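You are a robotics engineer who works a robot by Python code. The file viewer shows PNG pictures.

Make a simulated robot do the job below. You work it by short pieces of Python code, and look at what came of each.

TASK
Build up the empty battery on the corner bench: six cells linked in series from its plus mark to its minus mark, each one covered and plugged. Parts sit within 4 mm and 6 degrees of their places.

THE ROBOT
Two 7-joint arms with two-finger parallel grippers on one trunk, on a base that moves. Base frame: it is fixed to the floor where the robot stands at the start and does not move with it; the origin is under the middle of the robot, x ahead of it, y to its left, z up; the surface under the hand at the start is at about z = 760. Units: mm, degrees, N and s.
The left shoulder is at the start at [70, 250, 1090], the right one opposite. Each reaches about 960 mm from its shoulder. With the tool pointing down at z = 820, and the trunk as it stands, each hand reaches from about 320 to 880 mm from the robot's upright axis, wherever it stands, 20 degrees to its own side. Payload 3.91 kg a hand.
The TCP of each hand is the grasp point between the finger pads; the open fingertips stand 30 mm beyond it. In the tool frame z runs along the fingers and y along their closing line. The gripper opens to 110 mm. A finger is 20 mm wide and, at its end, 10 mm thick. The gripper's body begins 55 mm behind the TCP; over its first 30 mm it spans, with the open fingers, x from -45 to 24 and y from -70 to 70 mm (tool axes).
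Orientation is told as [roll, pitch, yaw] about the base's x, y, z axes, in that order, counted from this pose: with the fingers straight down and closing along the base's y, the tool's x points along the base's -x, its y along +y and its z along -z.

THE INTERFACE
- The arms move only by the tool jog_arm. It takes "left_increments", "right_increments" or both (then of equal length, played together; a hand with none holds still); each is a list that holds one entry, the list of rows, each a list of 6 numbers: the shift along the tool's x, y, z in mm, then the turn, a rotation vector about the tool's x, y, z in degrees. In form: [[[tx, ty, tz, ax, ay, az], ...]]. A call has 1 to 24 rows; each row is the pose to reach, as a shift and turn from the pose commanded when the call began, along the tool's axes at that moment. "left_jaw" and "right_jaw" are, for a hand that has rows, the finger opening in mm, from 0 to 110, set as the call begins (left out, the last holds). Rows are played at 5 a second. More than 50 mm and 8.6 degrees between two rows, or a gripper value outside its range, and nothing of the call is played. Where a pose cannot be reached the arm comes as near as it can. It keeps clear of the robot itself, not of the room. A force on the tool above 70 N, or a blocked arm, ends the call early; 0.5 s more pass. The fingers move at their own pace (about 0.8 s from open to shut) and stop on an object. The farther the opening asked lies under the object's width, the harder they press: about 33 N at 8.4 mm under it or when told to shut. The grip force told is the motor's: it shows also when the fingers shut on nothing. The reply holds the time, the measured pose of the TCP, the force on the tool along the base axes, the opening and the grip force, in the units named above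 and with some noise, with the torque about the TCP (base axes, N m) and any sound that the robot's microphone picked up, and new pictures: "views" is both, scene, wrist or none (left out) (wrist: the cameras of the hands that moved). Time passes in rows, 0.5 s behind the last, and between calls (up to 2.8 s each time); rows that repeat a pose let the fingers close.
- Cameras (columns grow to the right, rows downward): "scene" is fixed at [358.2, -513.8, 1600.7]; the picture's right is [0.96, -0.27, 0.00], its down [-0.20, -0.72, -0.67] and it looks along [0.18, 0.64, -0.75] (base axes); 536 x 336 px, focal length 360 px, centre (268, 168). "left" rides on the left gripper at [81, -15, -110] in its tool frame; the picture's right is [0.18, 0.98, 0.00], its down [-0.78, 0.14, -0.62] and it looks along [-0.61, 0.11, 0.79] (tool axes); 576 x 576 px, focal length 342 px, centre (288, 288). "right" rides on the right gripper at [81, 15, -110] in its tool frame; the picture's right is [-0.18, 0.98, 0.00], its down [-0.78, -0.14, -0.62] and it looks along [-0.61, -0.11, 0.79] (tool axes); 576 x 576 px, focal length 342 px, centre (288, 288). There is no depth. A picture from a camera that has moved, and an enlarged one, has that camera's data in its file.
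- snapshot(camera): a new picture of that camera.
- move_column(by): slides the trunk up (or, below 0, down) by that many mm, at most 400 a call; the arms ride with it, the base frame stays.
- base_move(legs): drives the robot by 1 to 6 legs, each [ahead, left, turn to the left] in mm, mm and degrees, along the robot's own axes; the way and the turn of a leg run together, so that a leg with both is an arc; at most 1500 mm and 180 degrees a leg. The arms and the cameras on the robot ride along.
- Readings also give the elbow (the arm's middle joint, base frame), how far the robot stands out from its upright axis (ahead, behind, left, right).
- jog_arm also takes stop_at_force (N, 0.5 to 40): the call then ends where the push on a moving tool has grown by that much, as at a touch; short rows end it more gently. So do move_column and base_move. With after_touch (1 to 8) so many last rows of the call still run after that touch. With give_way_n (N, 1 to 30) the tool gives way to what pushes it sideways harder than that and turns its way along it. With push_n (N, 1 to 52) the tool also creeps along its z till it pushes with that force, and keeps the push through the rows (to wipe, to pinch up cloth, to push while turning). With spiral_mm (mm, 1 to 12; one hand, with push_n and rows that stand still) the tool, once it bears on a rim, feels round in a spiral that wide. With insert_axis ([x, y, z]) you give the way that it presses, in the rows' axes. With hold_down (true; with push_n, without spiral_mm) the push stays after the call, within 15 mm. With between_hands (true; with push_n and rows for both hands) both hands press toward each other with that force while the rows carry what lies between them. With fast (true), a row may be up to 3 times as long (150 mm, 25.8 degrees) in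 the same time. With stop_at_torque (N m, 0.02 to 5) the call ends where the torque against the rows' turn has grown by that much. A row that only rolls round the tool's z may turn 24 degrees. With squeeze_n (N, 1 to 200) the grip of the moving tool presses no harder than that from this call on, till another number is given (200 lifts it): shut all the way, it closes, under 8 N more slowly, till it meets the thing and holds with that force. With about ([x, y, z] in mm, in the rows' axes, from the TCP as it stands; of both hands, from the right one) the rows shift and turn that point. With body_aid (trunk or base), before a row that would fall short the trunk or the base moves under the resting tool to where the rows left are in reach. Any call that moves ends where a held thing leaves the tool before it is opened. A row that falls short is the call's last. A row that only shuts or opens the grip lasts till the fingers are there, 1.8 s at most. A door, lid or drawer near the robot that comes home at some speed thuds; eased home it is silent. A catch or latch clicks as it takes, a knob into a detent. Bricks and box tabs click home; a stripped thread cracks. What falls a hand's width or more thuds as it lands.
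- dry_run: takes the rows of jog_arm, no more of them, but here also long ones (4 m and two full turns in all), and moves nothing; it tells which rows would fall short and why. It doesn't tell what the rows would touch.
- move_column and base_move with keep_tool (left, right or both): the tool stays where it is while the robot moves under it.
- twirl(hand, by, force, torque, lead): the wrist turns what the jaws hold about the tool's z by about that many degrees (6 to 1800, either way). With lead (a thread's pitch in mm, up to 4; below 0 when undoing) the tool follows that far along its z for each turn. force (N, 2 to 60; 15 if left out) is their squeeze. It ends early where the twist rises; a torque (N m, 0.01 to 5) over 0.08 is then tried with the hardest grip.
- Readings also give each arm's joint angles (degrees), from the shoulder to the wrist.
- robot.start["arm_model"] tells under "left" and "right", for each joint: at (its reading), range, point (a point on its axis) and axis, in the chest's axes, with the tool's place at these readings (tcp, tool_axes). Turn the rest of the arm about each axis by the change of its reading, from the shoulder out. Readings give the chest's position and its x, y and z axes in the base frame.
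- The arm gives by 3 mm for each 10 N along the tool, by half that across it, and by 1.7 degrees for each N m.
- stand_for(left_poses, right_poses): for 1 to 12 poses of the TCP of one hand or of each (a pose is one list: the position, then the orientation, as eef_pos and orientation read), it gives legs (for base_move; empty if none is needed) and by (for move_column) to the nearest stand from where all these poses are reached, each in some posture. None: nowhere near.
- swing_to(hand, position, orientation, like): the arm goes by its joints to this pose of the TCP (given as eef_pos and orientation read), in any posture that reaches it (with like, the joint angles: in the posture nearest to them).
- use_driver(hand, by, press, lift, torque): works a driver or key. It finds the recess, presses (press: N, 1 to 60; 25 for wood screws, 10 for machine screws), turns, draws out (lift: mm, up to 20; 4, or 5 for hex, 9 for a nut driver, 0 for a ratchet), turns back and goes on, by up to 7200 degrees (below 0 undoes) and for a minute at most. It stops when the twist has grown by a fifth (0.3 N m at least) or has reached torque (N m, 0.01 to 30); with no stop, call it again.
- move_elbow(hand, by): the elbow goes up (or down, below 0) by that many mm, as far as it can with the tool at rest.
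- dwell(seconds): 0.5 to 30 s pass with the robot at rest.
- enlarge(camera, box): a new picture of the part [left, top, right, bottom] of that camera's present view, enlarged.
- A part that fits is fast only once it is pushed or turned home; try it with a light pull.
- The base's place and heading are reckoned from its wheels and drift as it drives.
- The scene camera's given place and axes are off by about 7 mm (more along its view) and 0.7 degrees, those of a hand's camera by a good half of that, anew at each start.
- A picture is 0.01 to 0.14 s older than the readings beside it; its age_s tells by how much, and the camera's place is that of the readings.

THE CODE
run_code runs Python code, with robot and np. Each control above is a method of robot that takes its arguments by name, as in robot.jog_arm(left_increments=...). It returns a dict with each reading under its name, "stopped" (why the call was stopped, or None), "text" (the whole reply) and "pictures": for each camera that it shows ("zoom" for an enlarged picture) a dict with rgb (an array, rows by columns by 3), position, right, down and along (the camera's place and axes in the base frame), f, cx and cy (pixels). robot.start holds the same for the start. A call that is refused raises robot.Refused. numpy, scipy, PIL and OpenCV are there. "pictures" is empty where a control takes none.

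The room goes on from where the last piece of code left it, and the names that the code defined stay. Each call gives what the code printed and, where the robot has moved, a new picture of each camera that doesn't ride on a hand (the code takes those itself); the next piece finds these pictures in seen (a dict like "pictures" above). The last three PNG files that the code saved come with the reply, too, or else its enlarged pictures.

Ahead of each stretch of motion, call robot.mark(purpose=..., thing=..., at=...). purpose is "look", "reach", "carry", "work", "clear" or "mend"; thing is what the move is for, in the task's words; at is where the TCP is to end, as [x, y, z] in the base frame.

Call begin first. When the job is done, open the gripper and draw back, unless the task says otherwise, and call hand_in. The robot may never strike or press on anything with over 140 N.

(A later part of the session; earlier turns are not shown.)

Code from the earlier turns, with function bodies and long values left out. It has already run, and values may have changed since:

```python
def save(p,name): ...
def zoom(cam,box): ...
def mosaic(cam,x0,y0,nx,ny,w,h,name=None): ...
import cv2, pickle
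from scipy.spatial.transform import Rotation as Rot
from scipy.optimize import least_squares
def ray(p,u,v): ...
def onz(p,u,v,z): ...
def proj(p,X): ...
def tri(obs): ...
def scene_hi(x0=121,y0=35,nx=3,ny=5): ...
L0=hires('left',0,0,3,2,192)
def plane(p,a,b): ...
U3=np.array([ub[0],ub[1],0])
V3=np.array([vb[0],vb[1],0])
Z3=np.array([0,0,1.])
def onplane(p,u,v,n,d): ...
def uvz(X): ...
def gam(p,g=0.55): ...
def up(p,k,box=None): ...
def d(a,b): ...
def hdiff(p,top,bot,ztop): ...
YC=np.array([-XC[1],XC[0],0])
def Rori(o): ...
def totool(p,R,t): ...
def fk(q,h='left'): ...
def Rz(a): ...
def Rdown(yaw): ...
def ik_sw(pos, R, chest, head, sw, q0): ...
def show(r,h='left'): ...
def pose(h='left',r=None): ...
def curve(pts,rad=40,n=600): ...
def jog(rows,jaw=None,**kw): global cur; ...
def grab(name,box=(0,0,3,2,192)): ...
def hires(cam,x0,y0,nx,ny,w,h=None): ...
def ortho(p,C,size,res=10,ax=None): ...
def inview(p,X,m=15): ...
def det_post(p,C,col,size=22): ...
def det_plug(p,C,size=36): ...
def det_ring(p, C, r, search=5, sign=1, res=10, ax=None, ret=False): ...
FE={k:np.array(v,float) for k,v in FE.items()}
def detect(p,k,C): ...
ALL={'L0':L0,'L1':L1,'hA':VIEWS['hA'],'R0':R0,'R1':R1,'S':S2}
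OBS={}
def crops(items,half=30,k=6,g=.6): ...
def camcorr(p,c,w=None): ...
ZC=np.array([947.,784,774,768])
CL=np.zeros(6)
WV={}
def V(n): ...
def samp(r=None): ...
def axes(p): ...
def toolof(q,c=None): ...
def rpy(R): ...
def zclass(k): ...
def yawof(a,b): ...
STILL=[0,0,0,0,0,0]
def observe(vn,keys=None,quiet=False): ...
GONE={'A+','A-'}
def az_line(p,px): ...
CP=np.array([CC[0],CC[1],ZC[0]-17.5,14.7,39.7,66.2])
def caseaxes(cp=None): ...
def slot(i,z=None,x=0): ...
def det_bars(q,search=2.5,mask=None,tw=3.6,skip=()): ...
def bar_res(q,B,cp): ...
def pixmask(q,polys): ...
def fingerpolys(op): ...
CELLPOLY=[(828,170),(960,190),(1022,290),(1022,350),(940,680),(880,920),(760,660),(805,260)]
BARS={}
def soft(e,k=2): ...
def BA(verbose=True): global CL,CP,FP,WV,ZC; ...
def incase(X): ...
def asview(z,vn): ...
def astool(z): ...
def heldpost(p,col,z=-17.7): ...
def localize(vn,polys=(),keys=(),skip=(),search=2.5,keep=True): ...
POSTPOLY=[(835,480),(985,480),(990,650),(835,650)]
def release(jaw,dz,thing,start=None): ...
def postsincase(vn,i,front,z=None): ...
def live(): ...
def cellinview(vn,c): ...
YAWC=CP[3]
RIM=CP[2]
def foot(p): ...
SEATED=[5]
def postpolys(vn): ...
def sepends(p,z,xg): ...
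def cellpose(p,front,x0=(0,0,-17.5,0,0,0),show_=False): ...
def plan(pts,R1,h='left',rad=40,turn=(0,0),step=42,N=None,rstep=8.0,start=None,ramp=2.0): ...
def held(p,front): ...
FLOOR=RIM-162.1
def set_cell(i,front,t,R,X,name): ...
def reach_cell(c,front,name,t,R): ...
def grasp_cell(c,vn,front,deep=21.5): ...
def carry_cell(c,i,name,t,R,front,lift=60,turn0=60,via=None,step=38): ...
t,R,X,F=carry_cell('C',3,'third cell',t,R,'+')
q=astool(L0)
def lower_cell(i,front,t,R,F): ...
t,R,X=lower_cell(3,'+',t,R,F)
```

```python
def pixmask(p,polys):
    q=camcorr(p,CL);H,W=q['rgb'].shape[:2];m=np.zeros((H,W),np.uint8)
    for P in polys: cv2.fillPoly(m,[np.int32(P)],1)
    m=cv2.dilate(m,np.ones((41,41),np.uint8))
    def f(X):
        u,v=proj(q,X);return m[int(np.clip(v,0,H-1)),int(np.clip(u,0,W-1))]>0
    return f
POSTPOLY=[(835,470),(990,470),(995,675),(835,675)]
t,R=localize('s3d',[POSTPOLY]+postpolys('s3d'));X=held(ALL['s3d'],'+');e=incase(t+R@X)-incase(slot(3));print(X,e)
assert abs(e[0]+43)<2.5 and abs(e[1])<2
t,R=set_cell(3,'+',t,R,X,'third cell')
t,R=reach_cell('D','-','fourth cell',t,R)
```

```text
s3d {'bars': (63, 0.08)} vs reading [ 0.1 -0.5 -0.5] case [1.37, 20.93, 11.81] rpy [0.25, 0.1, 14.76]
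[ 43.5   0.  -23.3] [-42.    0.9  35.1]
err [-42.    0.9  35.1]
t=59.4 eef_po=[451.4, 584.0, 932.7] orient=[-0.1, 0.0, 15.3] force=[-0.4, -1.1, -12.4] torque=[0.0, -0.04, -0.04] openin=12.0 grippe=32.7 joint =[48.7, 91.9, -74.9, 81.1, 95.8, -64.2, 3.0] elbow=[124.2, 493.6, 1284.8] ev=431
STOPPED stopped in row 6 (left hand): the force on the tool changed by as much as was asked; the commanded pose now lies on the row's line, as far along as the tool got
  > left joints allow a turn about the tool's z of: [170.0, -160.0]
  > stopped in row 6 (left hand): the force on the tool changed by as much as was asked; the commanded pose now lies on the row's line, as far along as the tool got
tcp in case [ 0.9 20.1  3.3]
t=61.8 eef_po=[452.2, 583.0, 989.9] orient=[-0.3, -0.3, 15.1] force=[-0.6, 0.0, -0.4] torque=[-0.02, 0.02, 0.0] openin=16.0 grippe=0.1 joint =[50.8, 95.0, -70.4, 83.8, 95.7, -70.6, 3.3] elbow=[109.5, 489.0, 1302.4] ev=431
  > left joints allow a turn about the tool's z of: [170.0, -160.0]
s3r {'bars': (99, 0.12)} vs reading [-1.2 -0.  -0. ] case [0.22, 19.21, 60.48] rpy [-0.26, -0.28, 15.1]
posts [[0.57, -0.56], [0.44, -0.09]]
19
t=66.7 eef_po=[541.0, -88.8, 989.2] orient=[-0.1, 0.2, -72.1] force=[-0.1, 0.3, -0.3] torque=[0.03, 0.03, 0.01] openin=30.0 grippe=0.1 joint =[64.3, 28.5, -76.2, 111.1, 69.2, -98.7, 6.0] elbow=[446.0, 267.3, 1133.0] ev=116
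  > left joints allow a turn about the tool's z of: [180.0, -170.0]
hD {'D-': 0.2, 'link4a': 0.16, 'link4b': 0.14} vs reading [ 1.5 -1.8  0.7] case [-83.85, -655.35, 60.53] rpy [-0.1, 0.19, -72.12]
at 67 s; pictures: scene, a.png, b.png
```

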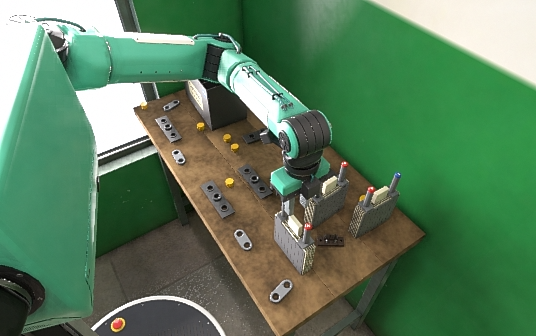

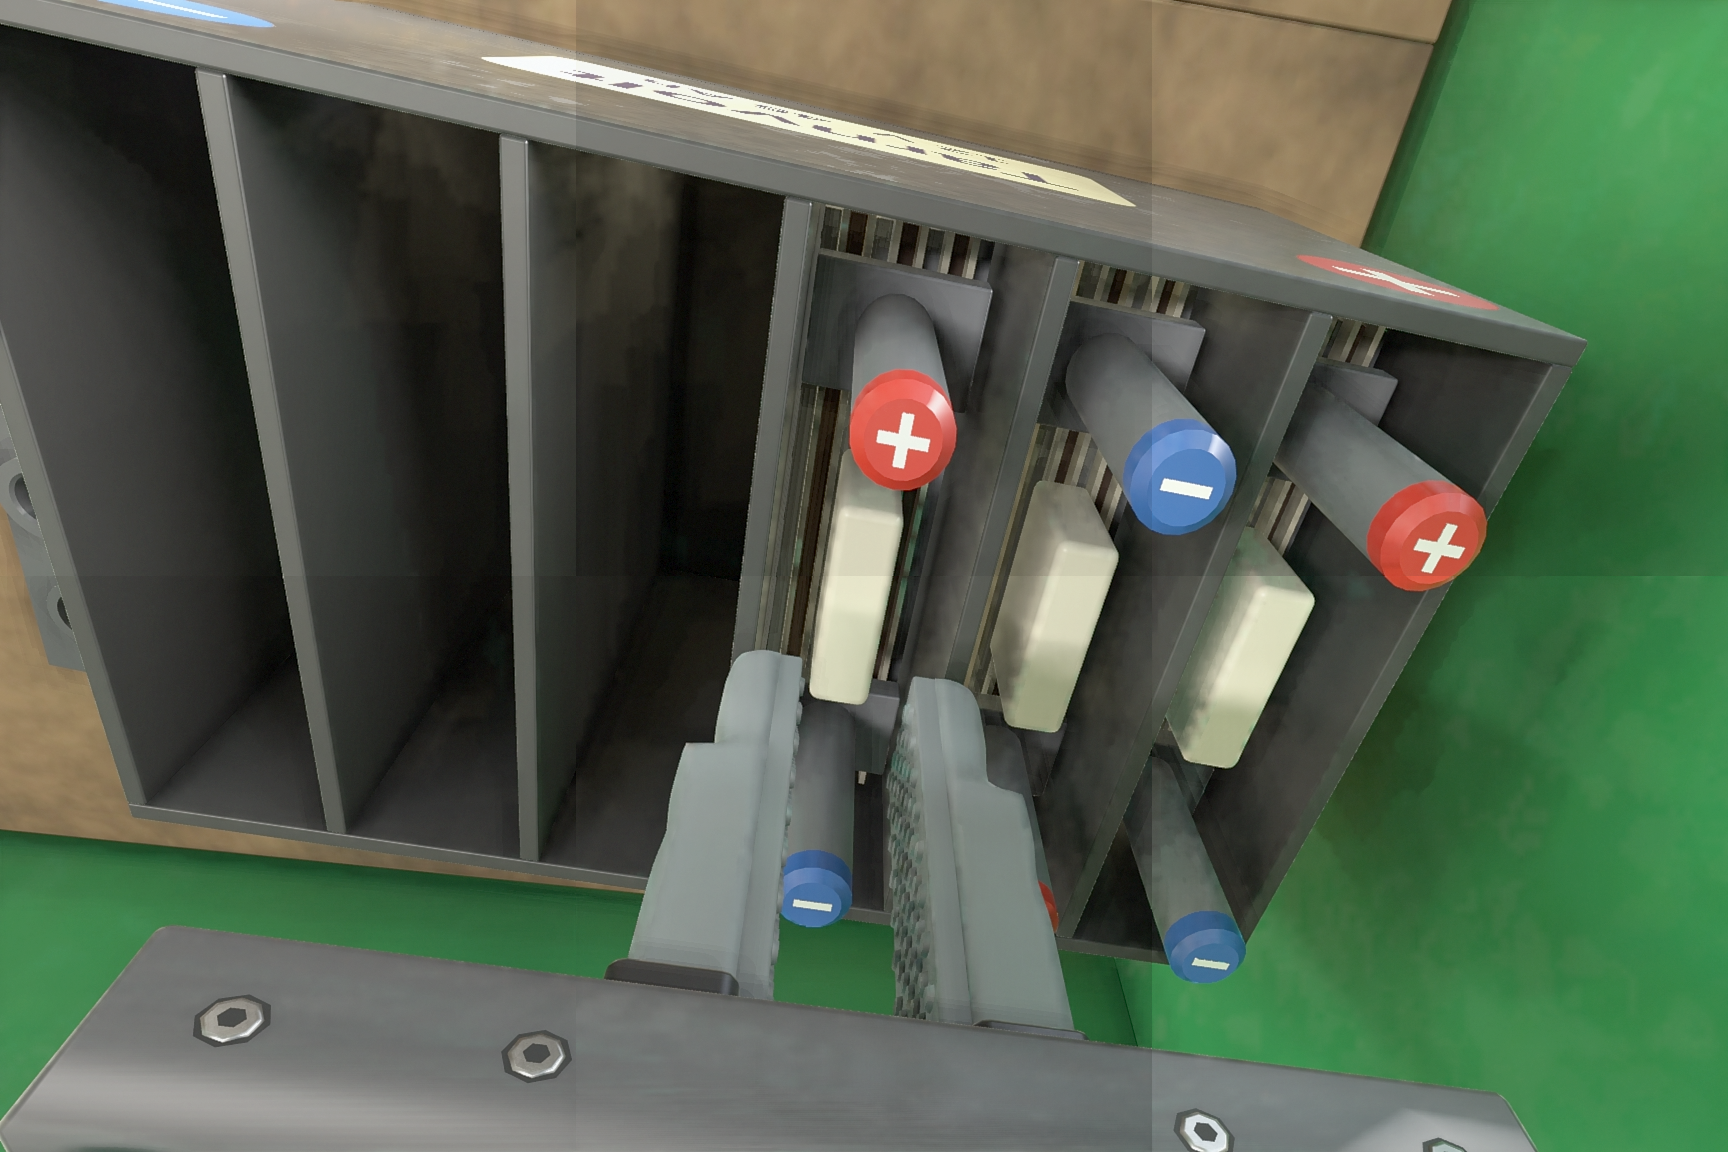

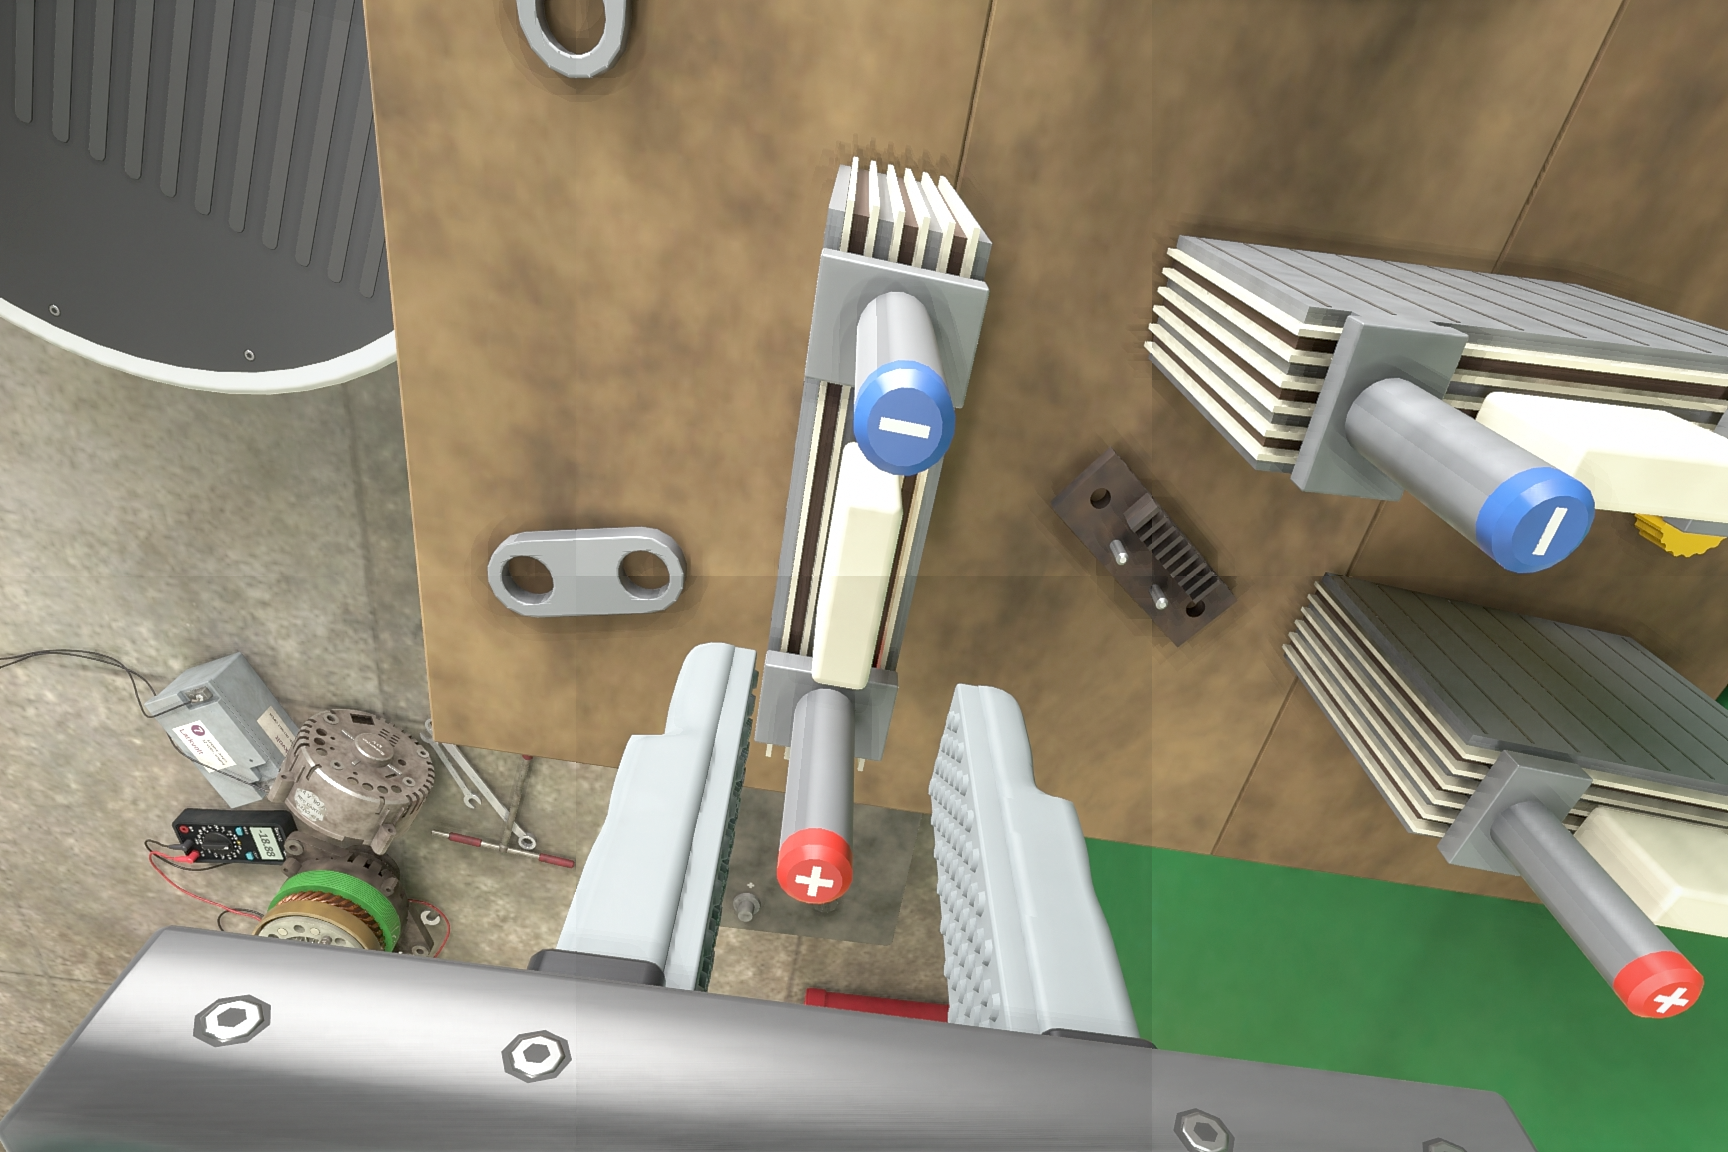

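```python
def localize(vn,polys=(),keys=(),skip=(),search=2.5,keep=True,quiet=False):
    p=ALL[vn]
    q0=camcorr(p,CL);t0,R0=toolof(q0)
    Rw=p['R']@R0.T;o=p['t'];w=np.r_[o-(o+Rw@(t0-o)),np.degrees(Rot.from_matrix(Rw).as_rotvec())];WV[vn]=w
    mk=pixmask(p,fingerpolys(p['opening'])+list(polys))
    for lim,se in((5,search+1),(1.5,1.5)):
        q=V(vn);B=det_bars(q,se,mask=mk,skip=skip) if skip!='all' else np.zeros(0)
        ob={}
        for k in keys:
            if not inview(q,FE[k],25) or mk(FE[k]):continue
            X=detect(q,k,FE[k])
            if X is not None and np.linalg.norm((X-FE[k])[:2])<lim: ob[k]=proj(q,X)
        def res(w,det=False):
            q=camcorr(p,CL,w);t,R=toolof(q);out=[w/np.array([1,1,1,.1,.1,.1]),np.r_[t-p['t'],np.degrees(Rot.from_matrix(R@p['R'].T).as_rotvec())]/np.array([.8,.8,.8,.08,.08,.08])];D={}
            if len(B): e=bar_res(q,B,CP);D['bars']=(len(e),round(float(np.median(np.abs(e))),2));out.append(soft(e/.15,1)*.35)
            for k,uv in ob.items():
                e=(proj(q,FE[k])-uv)*((FE[k]-q['position'])@q['along'])/q['f'];D[k]=round(float(np.linalg.norm(e)),2);out.append(soft(e/(.5 if k.startswith('link') else .2)))
            return D if det else np.concatenate(out)
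        s=least_squares(res,WV[vn]);WV[vn]=s.x
    t,R=toolof(V(vn))
    if keep:
        if len(B):BARS[vn]=B
        for k,uv in ob.items():OBS[(vn,k)]=uv
    print(vn,res(s.x,True),'vs reading',t-p['t'],'case',np.round(incase(t),2).tolist(),'rpy',np.round(rpy(R),2).tolist())
    return t,R
def boxpts(hx,hy,z0,z1,n=7):
    return np.array([(x,y,z) for x in np.linspace(-hx,hx,n) for y in(-hy,0,hy) for z in np.linspace(z0,z1,4)])
def boxdist(P,C,yaw,hx,hy,ztop):
    Q=(P-C)@Rz(yaw);dd=np.stack([np.abs(Q[:,0])-hx,np.abs(Q[:,1])-hy,P[:,2]-ztop],1)
    return np.where((dd<0).all(1),dd.max(1),np.linalg.norm(np.clip(dd,0,None),axis=1)).min()
def sweep(rows,start,pts,casetop=None):
    t,R=start;A=np.vstack([np.zeros(6),rows]);out={}
    for s in np.linspace(0,len(rows),len(rows)*4+1):
        i=min(int(s),len(rows)-1);x=A[i]+(A[i+1]-A[i])*(s-i)
        P=t+R@x[:3]+pts@(R@Rot.from_rotvec(np.radians(x[3:])).as_matrix()).T
        ob={c:((FE[c+'+']+FE[c+'-'])/2,yawof(FE[c+'+'],FE[c+'-']),62.5,16.5,ZC[0]) for c in 'ABCDEF' if c+'+' not in GONE}
        ob['case']=(CP[:3],CP[3],68.6,121.7,casetop or RIM)
        for i_ in SEATED: ob['posts']=(slot((5+min(SEATED))/2),CP[3],51,(5-min(SEATED))*20+8,RIM+26.5)
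        for k,o in ob.items(): out[k]=min(out.get(k,1e9),round(float(boxdist(P,*o)),1))
        out['wallF']=min(out.get('wallF',1e9),round(float(560-(P@V3).max()),1));out['wallB']=min(out.get('wallB',1e9),round(float(832-(P@U3).max()),1))
    return out
def carry_cell(c,i,name,t,R,front,lift=60,turn0=60,via=None,step=38,go=True):
    zf=RIM+168+28;dv=t-slot(i);dv[2]=0
    pre=slot(i)+dv*min(1,(CP[4]*i+140)/abs(dv@YC));pre[2]=zf
    pts=[t+[0,0,lift]]+(via or [])+[pre,slot(i,zf),slot(i,RIM+168+13)]
    rows=plan(pts,Rdown(YAWC),start=(t,R),rad=[45]+[50]*len(via or [])+[70,15],turn=(turn0,70),ramp=4,step=step);print(len(rows),np.linalg.norm(np.diff(np.array(rows)[:,:3],axis=0),axis=1).max())
    sw=sweep(rows,(t,R),boxpts(62.5,16.5,-22,168));print(sw)
    if not go:return
    assert min(sw.values())>9
    robot.mark(purpose='carry',thing=name+' into its slot',at=slot(i,RIM+6).round().tolist())
    r=jog(rows);assert not r['stopped']
    vn='s%dh'%i;p=grab(vn);ALL[vn]=p;save(gam(p,.7),'a.png')
    t,R=localize(vn,[CELLPOLY]+postpolys(vn),keys=[k for k in live() if k.startswith('cov')])
    X=held(p,front);o=cellpose(p,front);zf=X[2]+189
    F=onplane(astool(p),*proj(astool(p),o['foot']),Z3,zf)-[62.1,.25,0]
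    print('post in tool',X,'foot',F,'foot in case',incase(t+R@F)-incase(slot(i)))
    return t,R,X,F
t,R=localize('hD',keys=live(),skip='all')
t,R=grasp_cell('D','hD','-',deep=21)
carry_cell('D',2,'fourth cell',t,R,'-',turn0=190,go=False)
```

```text
hD {'D-': 0.06, 'D+': 0.01, 'E-': 0.04, 'F+': 0.06, 'link4a': 0.16, 'link4b': 0.12} vs reading [ 1.5 -1.9  1.1] case [-83.85, -655.41, 60.88] rpy [-0.08, 0.2, -72.14]
posts [0. 0. 0.] [0.  0.1 0. ] 86.1
t=68.0 eef_po=[544.3, -91.5, 926.6] orient=[0.2, 0.2, -72.7] force=[0.5, -0.7, -0.5] torque=[0.03, -0.01, 0.0] openin=30.0 grippe=0.0 joint =[59.7, 28.2, -79.7, 107.4, 63.0, -93.3, 3.1] elbow=[431.5, 265.3, 1104.6] ev=119
  > left joints allow a turn about the tool's z of: [180.0, -180.0]
t=68.8 eef_po=[543.9, -91.1, 925.8] orient=[0.1, 0.1, -72.6] force=[-1.6, -0.4, -0.2] torque=[-0.01, 0.08, 0.07] openin=11.6 grippe=32.9 joint =[59.7, 28.1, -79.7, 107.3, 63.1, -93.3, 3.2] elbow=[433.4, 265.5, 1105.0] ev=119
  > left joints allow a turn about the tool's z of: [180.0, -180.0]
post in tool [ 44.5   0.  -23.3]
gD {'link4a': 0.07, 'link4b': 0.13} vs reading [ 0.2 -0.1  0.4] case [-82.45, -656.35, -3.17] rpy [0.09, 0.18, -72.59]
24 36.22158832795714
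{'E': 39.4, 'F': 141.3, 'case': 13.0, 'posts': 15.4, 'wallF': 164.2, 'wallB': 162.0}
at 69 s; pictures: scene, 315_zoom.png, 316_zoom.png, 317_zoom.png
```

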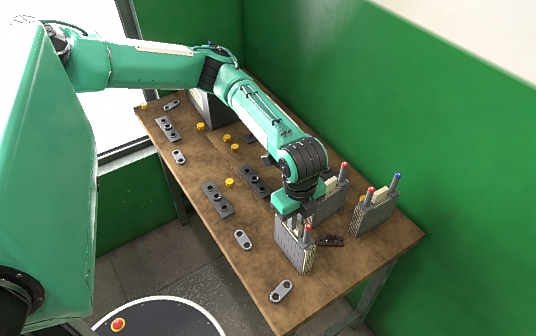

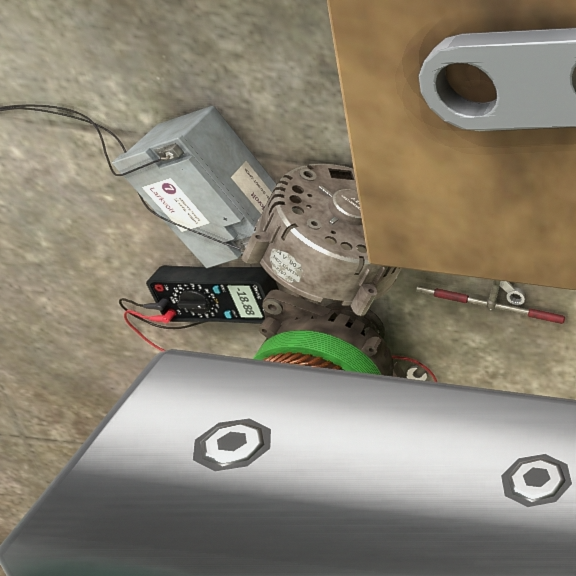

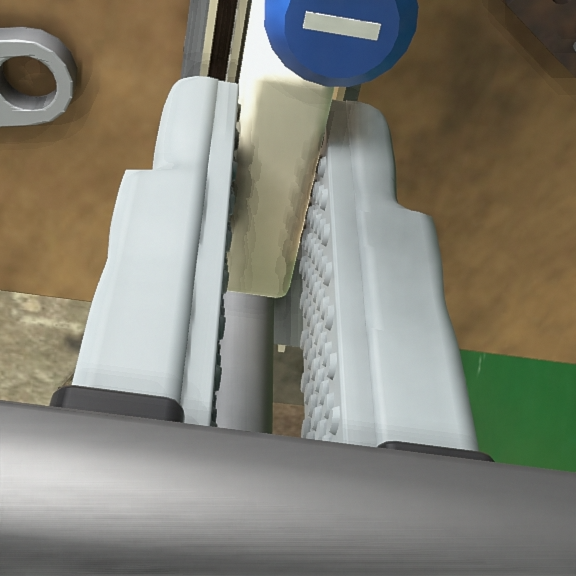

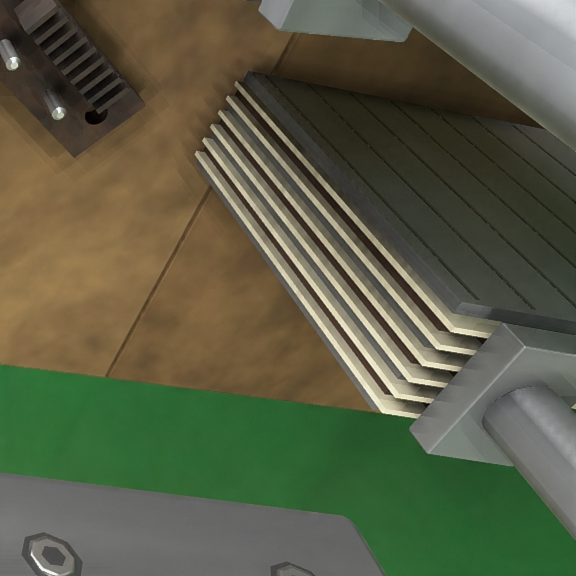

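```python
t,R,X,F=carry_cell('D',2,'fourth cell',t,R,'-',turn0=190)
```

```text
24 36.22158832795714
{'E': 39.4, 'F': 141.3, 'case': 13.0, 'posts': 15.4, 'wallF': 164.2, 'wallB': 162.0}
t=70.9 eef_po=[528.5, 23.7, 1032.2] orient=[0.3, -0.1, -72.3] force=[0.2, -0.2, 0.9] torque=[0.01, 0.01, -0.01] openin=0.0 grippe=25.8 joint =[65.9, 45.9, -71.4, 121.0, 75.7, -98.8, -1.3] elbow=[387.1, 366.2, 1171.5] ev=229
STOPPED stopped in row 9 (left hand): the held thing left the tool; the commanded pose is now the measured one
  > left joints allow a turn about the tool's z of: [170.0, -180.0]
  > stopped in row 9 (left hand): the held thing left the tool; the commanded pose is now the measured one
Traceback (most recent call last):
  File "code41", line 2, in <module>
    t,R,X,F=carry_cell('D',2,'fourth cell',t,R,'-',turn0=190)
            ~~~~~~~~~~^^^^^^^^^^^^^^^^^^^^^^^^^^^^^^^^^^^^^^^
  File "code40", line 52, in carry_cell
    r=jog(rows);assert not r['stopped']
                       ^^^^^^^^^^^^^^^^
AssertionError
at 71 s; pictures: scene
```

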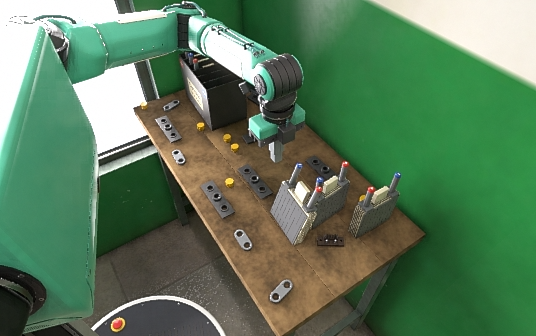

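```python
Sx=hires('scene',255,140,2,2,90,56);Sx2=up(Sx,1.5);save(Sx2,'a.png')
p=grab('m1');ALL['m1']=p;save(p,'b.png')
```

```text
at 71 s; pictures: a.png, b.png
```

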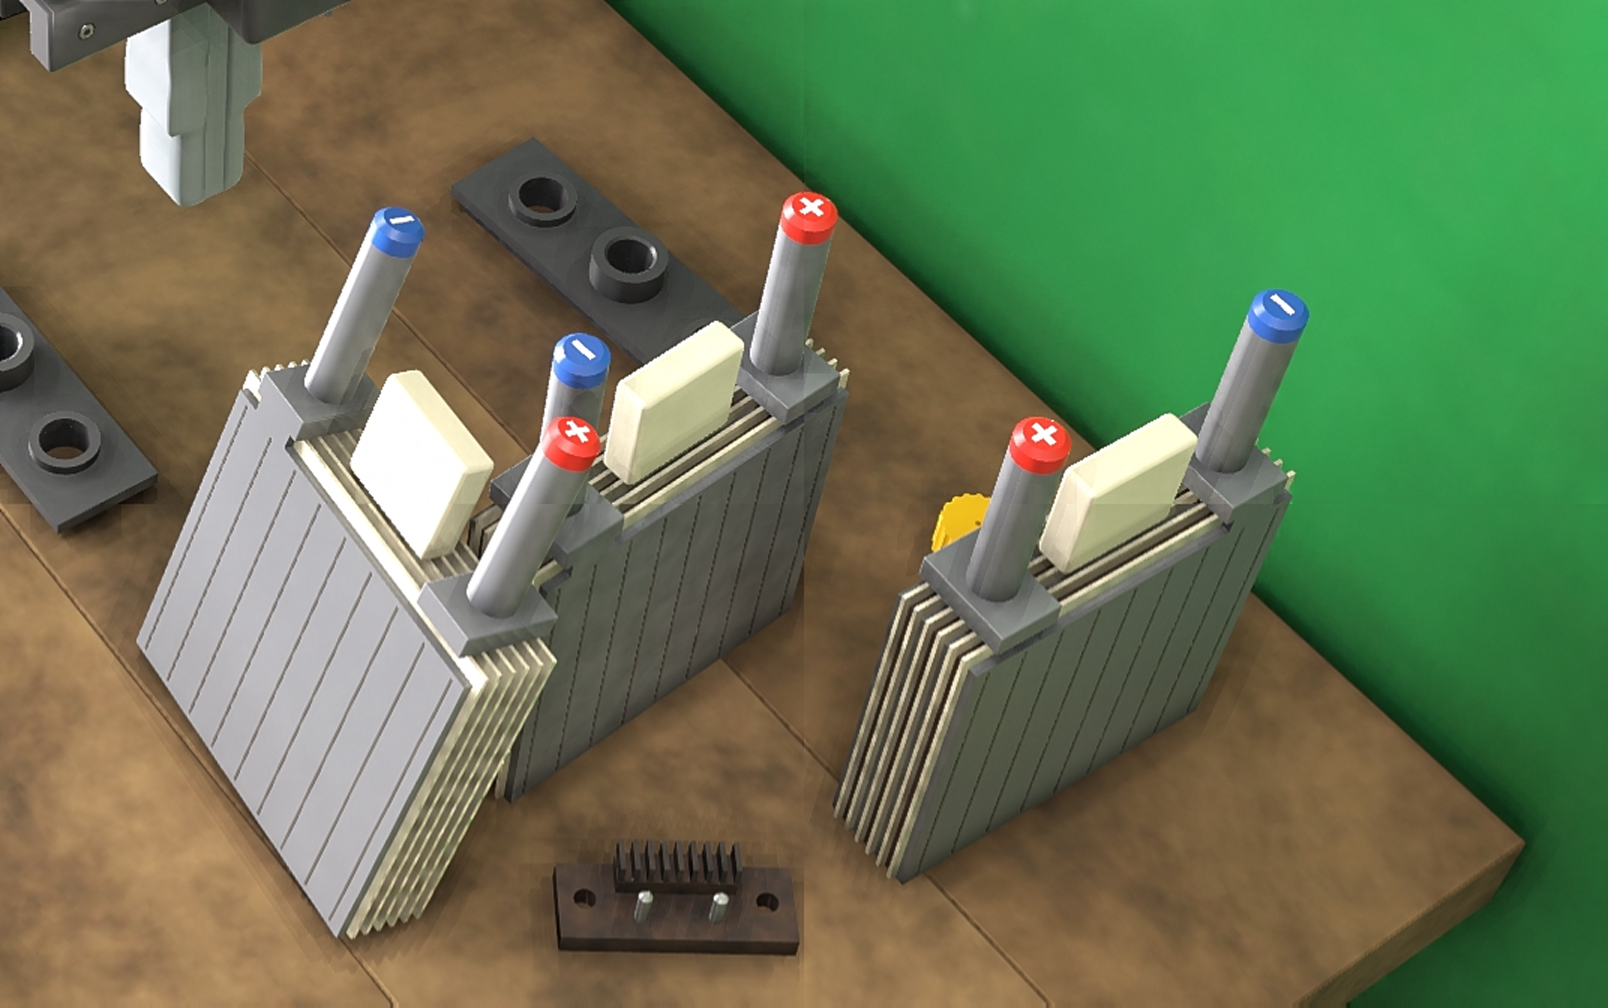

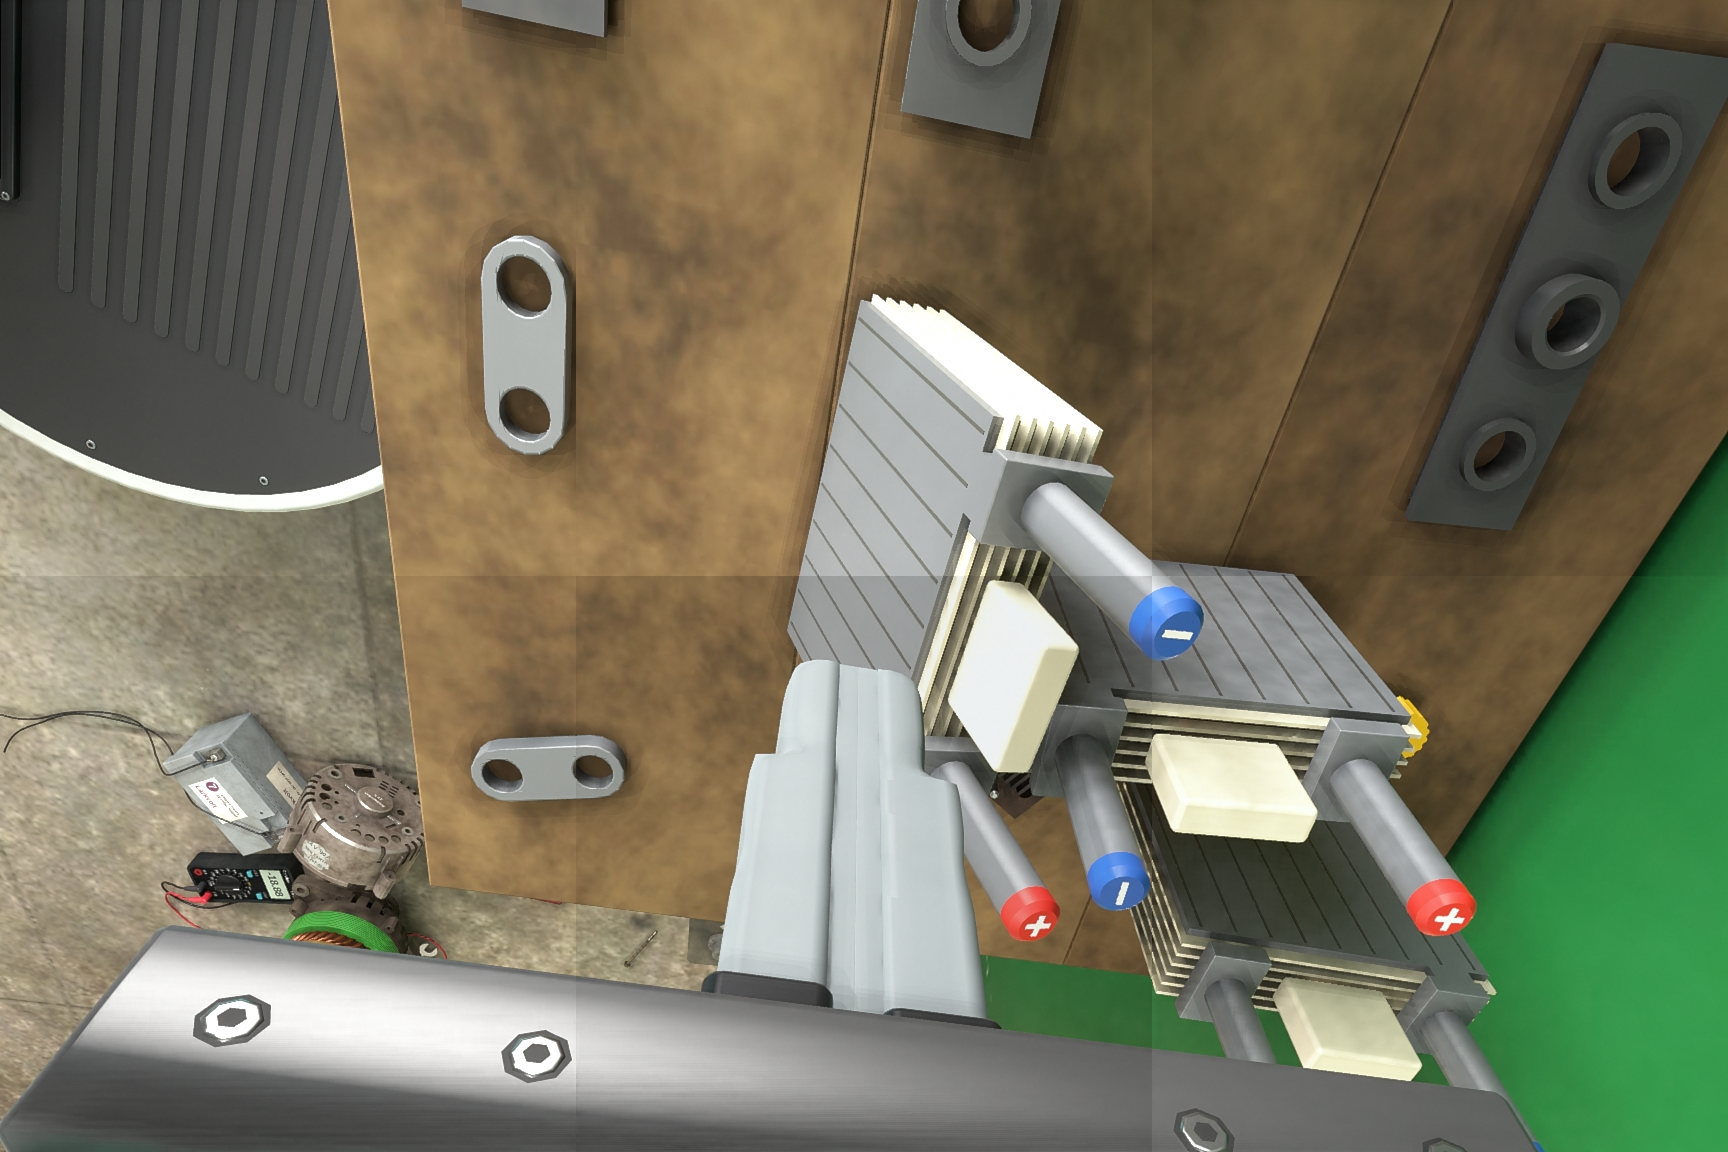

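```python
t,R=localize('m1',keys=[k for k in live() if k[0] not in 'EF'],skip='all')
def sview(z): 
    q=dict(V('S'));q.update({k:z[k] for k in('rgb','f','cx','cy')});return q
qs=sview(Sx2);qm=V('m1')
PD={}
for n,(a,b) in {'D-':((1178,634),(402,220)),'D+':((1038,925),(576,431)),'E-':((1123,893),(584,349)),'E+':((1449,918),(811,207)),'b1':((862,301),(137,643)),'b2':((789,630),(337,936)),'t1':((996,418),(245,391))}.items():
    X,e=tri([(qm,*a),(qs,*b)]);PD[n]=X;print(n,X,np.round(e,1))
print(FE['E-'],FE['E+'])
ex=PD['D+']-PD['D-'];print(np.linalg.norm(ex));ex/=np.linalg.norm(ex)
ez=PD['t1']-PD['b1'];ez-=ex*(ez@ex);ez/=np.linalg.norm(ez);ey=np.cross(ez,ex)
print('yaw',yawof(PD['D-'],PD['D+']),'lean',np.degrees(np.arccos(ez[2])),ex,ey,ez)
top=(PD['D+']+PD['D-'])/2;AD=np.stack([ex,ey,ez],1)
for n in('b1','b2','t1','E-'):print(n,(PD[n]-top)@AD)
for dz in(0,20,40,60):print('E- axis',(PD['E-']-[0,0,dz]-top)@AD)
```

```text
m1 {'cov6a': 0.04, 'cov6b': 0.02, 'link3a': 0.18, 'link3b': 0.11, 'link4a': 0.06, 'link4b': 0.07} vs reading [ 0.8  0.8 -0.1] case [-67.17, -540.7, 102.67] rpy [0.32, -0.05, -72.3]
D- [597.8  45.4 942.6] [0.1 0.1]
D+ [617.9 -38.1 942.7] [0. 0.]
E- [628.  -15.8 947.5] [0.1 0.1]
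E+ [707.5  16.3 947.2] [0.1 0.1]
b1 [522.3  44.1 768.2] [0.1 0.1]
b2 [550.8 -71.8 768.8] [0. 0.]
t1 [556.3  52.1 872.8] [0.2 0.2]
[625.7 -16.5 947.5] [705.4  15.9 947.5]
85.82045301772035
yaw -76.45087694123535 lean 18.498350308279303 [ 0.2 -1.   0. ] [ 0.9  0.2 -0.3] [0.3 0.1 0.9]
b1 [ -59.5  -14.6 -188.8]
b2 [  59.9  -14.2 -188.1]
t1 [-59.2 -14.6 -78.5]
E- [23.7 12.6  9.3]
E- axis [23.7 12.6  9.3]
E- axis [23.7 19.  -9.6]
E- axis [ 23.6  25.3 -28.6]
E- axis [ 23.6  31.7 -47.6]
at 71 s; pictures: none, as the robot has not moved
```

```python
FE['E-'],FE['E+']=PD['E-'].copy(),PD['E+'].copy()
OBS={k:v for k,v in OBS.items() if k[1] not in('E-','E+')}
ex=PD['D+']-PD['D-'];ex[2]=0;ex/=np.linalg.norm(ex);ez-=ex*(ez@ex);ez/=np.linalg.norm(ez);ey=np.cross(ez,ex);AD=np.stack([ex,ey,ez],1)
RD=np.stack([-ex,ey,-ez],1);print(rpy(RD))
robot.mark(purpose='mend',thing='fourth cell, which slid out and leans on its neighbour',at=(top-ez*21).round().tolist())
rows=plan([top+ez*70,top+ez*47],RD,start=(t,R),rad=22,step=25,turn=(0,15));print(len(rows),robot.dry_run(left_increments=[rows])['text'])
r=jog(rows,jaw=23)
p=grab('m2');ALL['m2']=p;save(p,'a.png')
t,R=localize('m2',keys=[k for k in live()],skip='all')
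print('tool in cell',(t-top)@AD,np.degrees(Rot.from_matrix(RD.T@R).as_rotvec()))
q=astool(p)
for n,col in(('D-','-'),('D+','+')):
    Xt=R.T@(PD[n]-t);print(n,Xt,det_post(q,Xt,col,26))
```

```text
[-18.5   0.  -76.5]
7 every row is in reach
t=72.6 eef_po=[622.0, 7.3, 986.5] orient=[-18.7, -0.2, -76.3] force=[-0.2, 0.0, 0.1] torque=[0.01, 0.01, -0.02] openin=23.1 grippe=0.0 joint =[65.6, 34.0, -71.2, 89.8, 87.2, -101.5, -22.6] elbow=[434.2, 300.2, 1148.8] ev=151
  > left joints allow a turn about the tool's z of: [140.0, -190.0]
m2 {'E+': 0.04, 'plugR': 0.09, 'link3a': 0.19, 'link3b': 0.2, 'link4a': 0.18, 'link4b': 0.15} vs reading [-0.4  0.   0.4] case [17.73, -580.9, 57.47] rpy [-18.73, -0.23, -76.39]
tool in cell [-0.4 -0.5 46.5] [ 0.2 -0.2  0. ]
D- [42.7  0.7 46.3] [42.9  0.6 46.3]
D+ [-43.1   0.7  46.6] [-43.1   0.8  46.6]
at 73 s; pictures: scene, a.png
```

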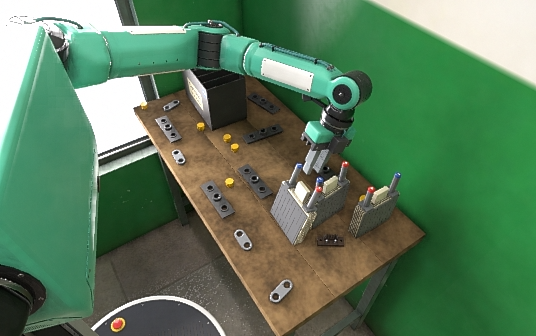

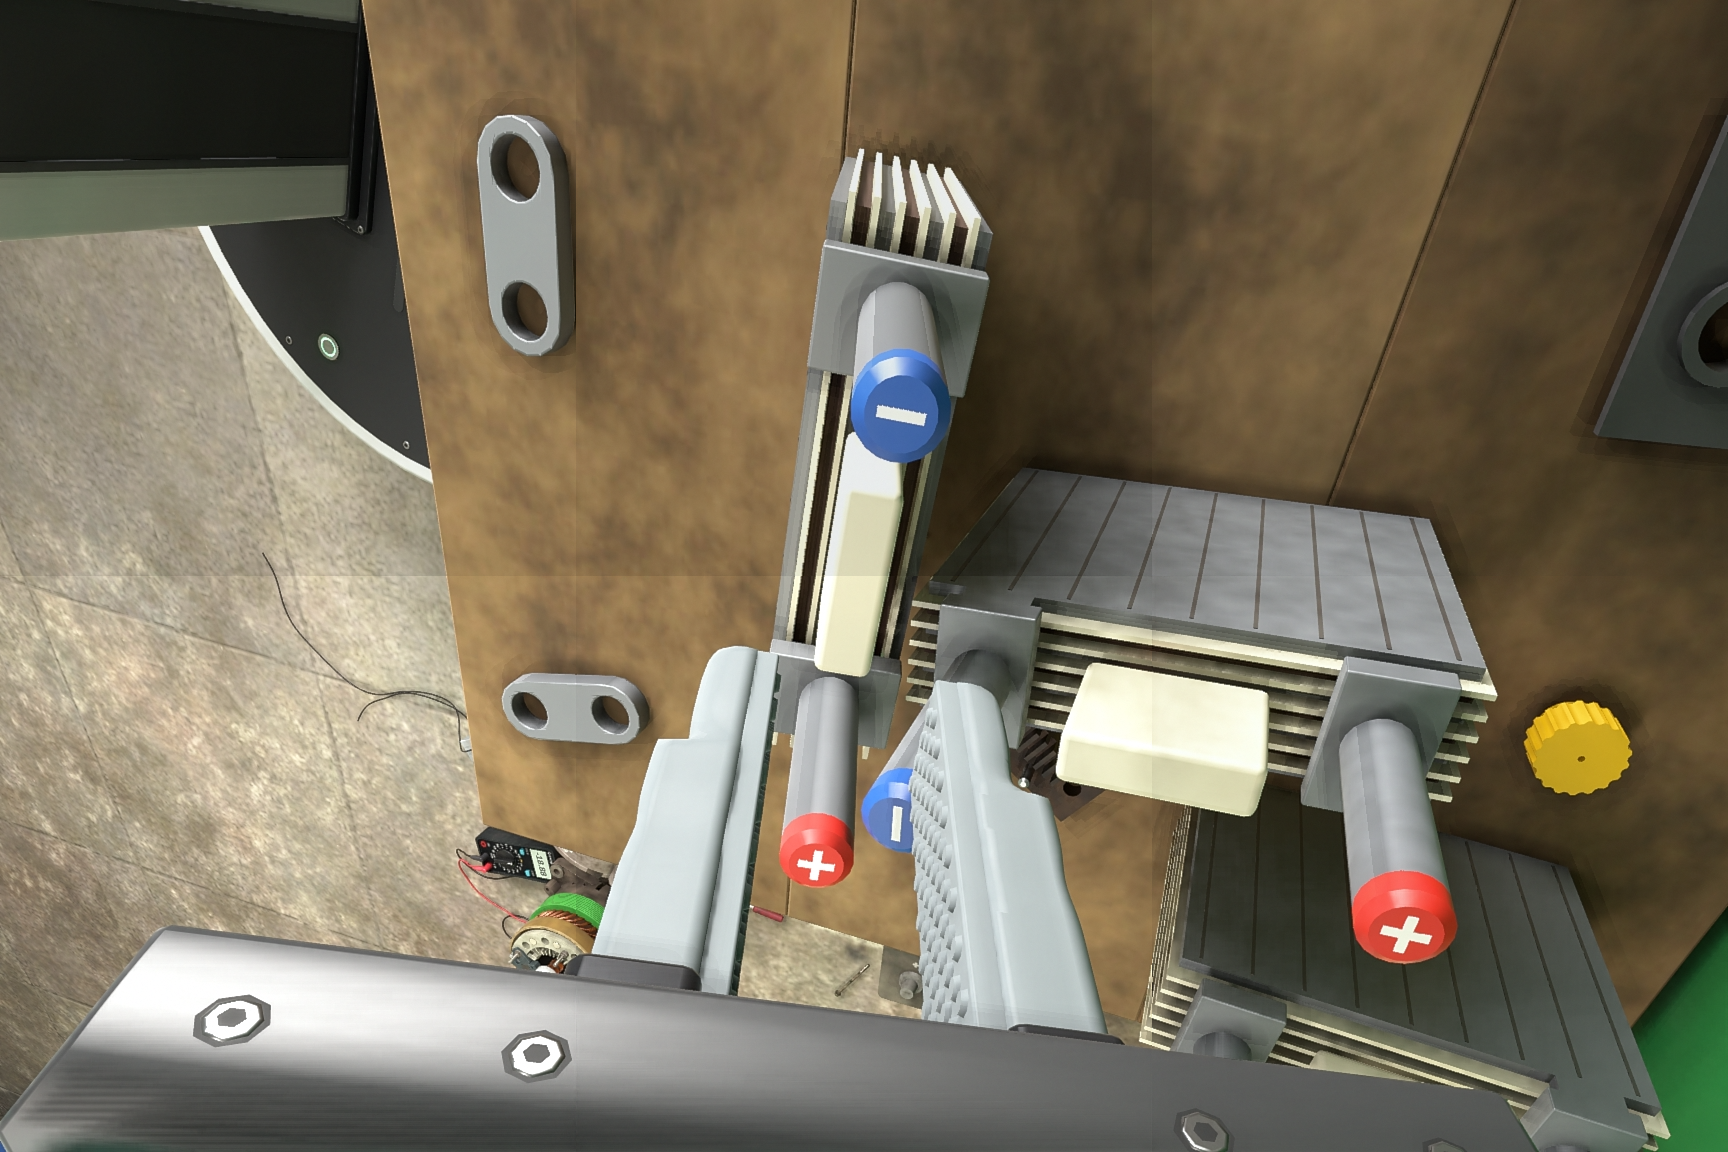

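```python
rows=plan([top+ez*20,top-ez*21.5],RD,start=(t,R),rad=10,step=16,turn=(0,40))
r=jog(rows)
p=grab('m3');ALL['m3']=p;save(p,'a.png')
t,R=localize('m3',keys=[k for k in live()],skip='all')
print('tool in cell',(t-top)@AD,np.degrees(Rot.from_matrix(RD.T@R).as_rotvec()))
Xt=R.T@(PD['D-']-t);print(Xt,det_post(astool(p),Xt,'-',26))
```

```text
t=74.3 eef_po=[600.6, 1.4, 922.6] orient=[-18.5, 0.0, -76.7] force=[-0.8, 0.4, -0.4] torque=[0.01, 0.03, 0.01] openin=23.1 grippe=0.0 joint =[60.2, 34.0, -73.4, 90.4, 82.4, -96.4, -23.2] elbow=[416.2, 300.5, 1119.1] ev=157
  > left joints allow a turn about the tool's z of: [140.0, -200.0]
m3 {'link3a': 0.21, 'link3b': 0.11, 'link4a': 0.22, 'link4b': 0.2} vs reading [ 1.4  0.4 -0.3] case [-2.69, -581.23, -7.12] rpy [-18.43, 0.04, -76.71]
tool in cell [  0.4   0.6 -21.3] [-0.1  0.1  0.2]
[ 43.4  -0.8 -21.1] [ 43.3  -0.8 -21.1]
at 74 s; pictures: scene, a.png
```

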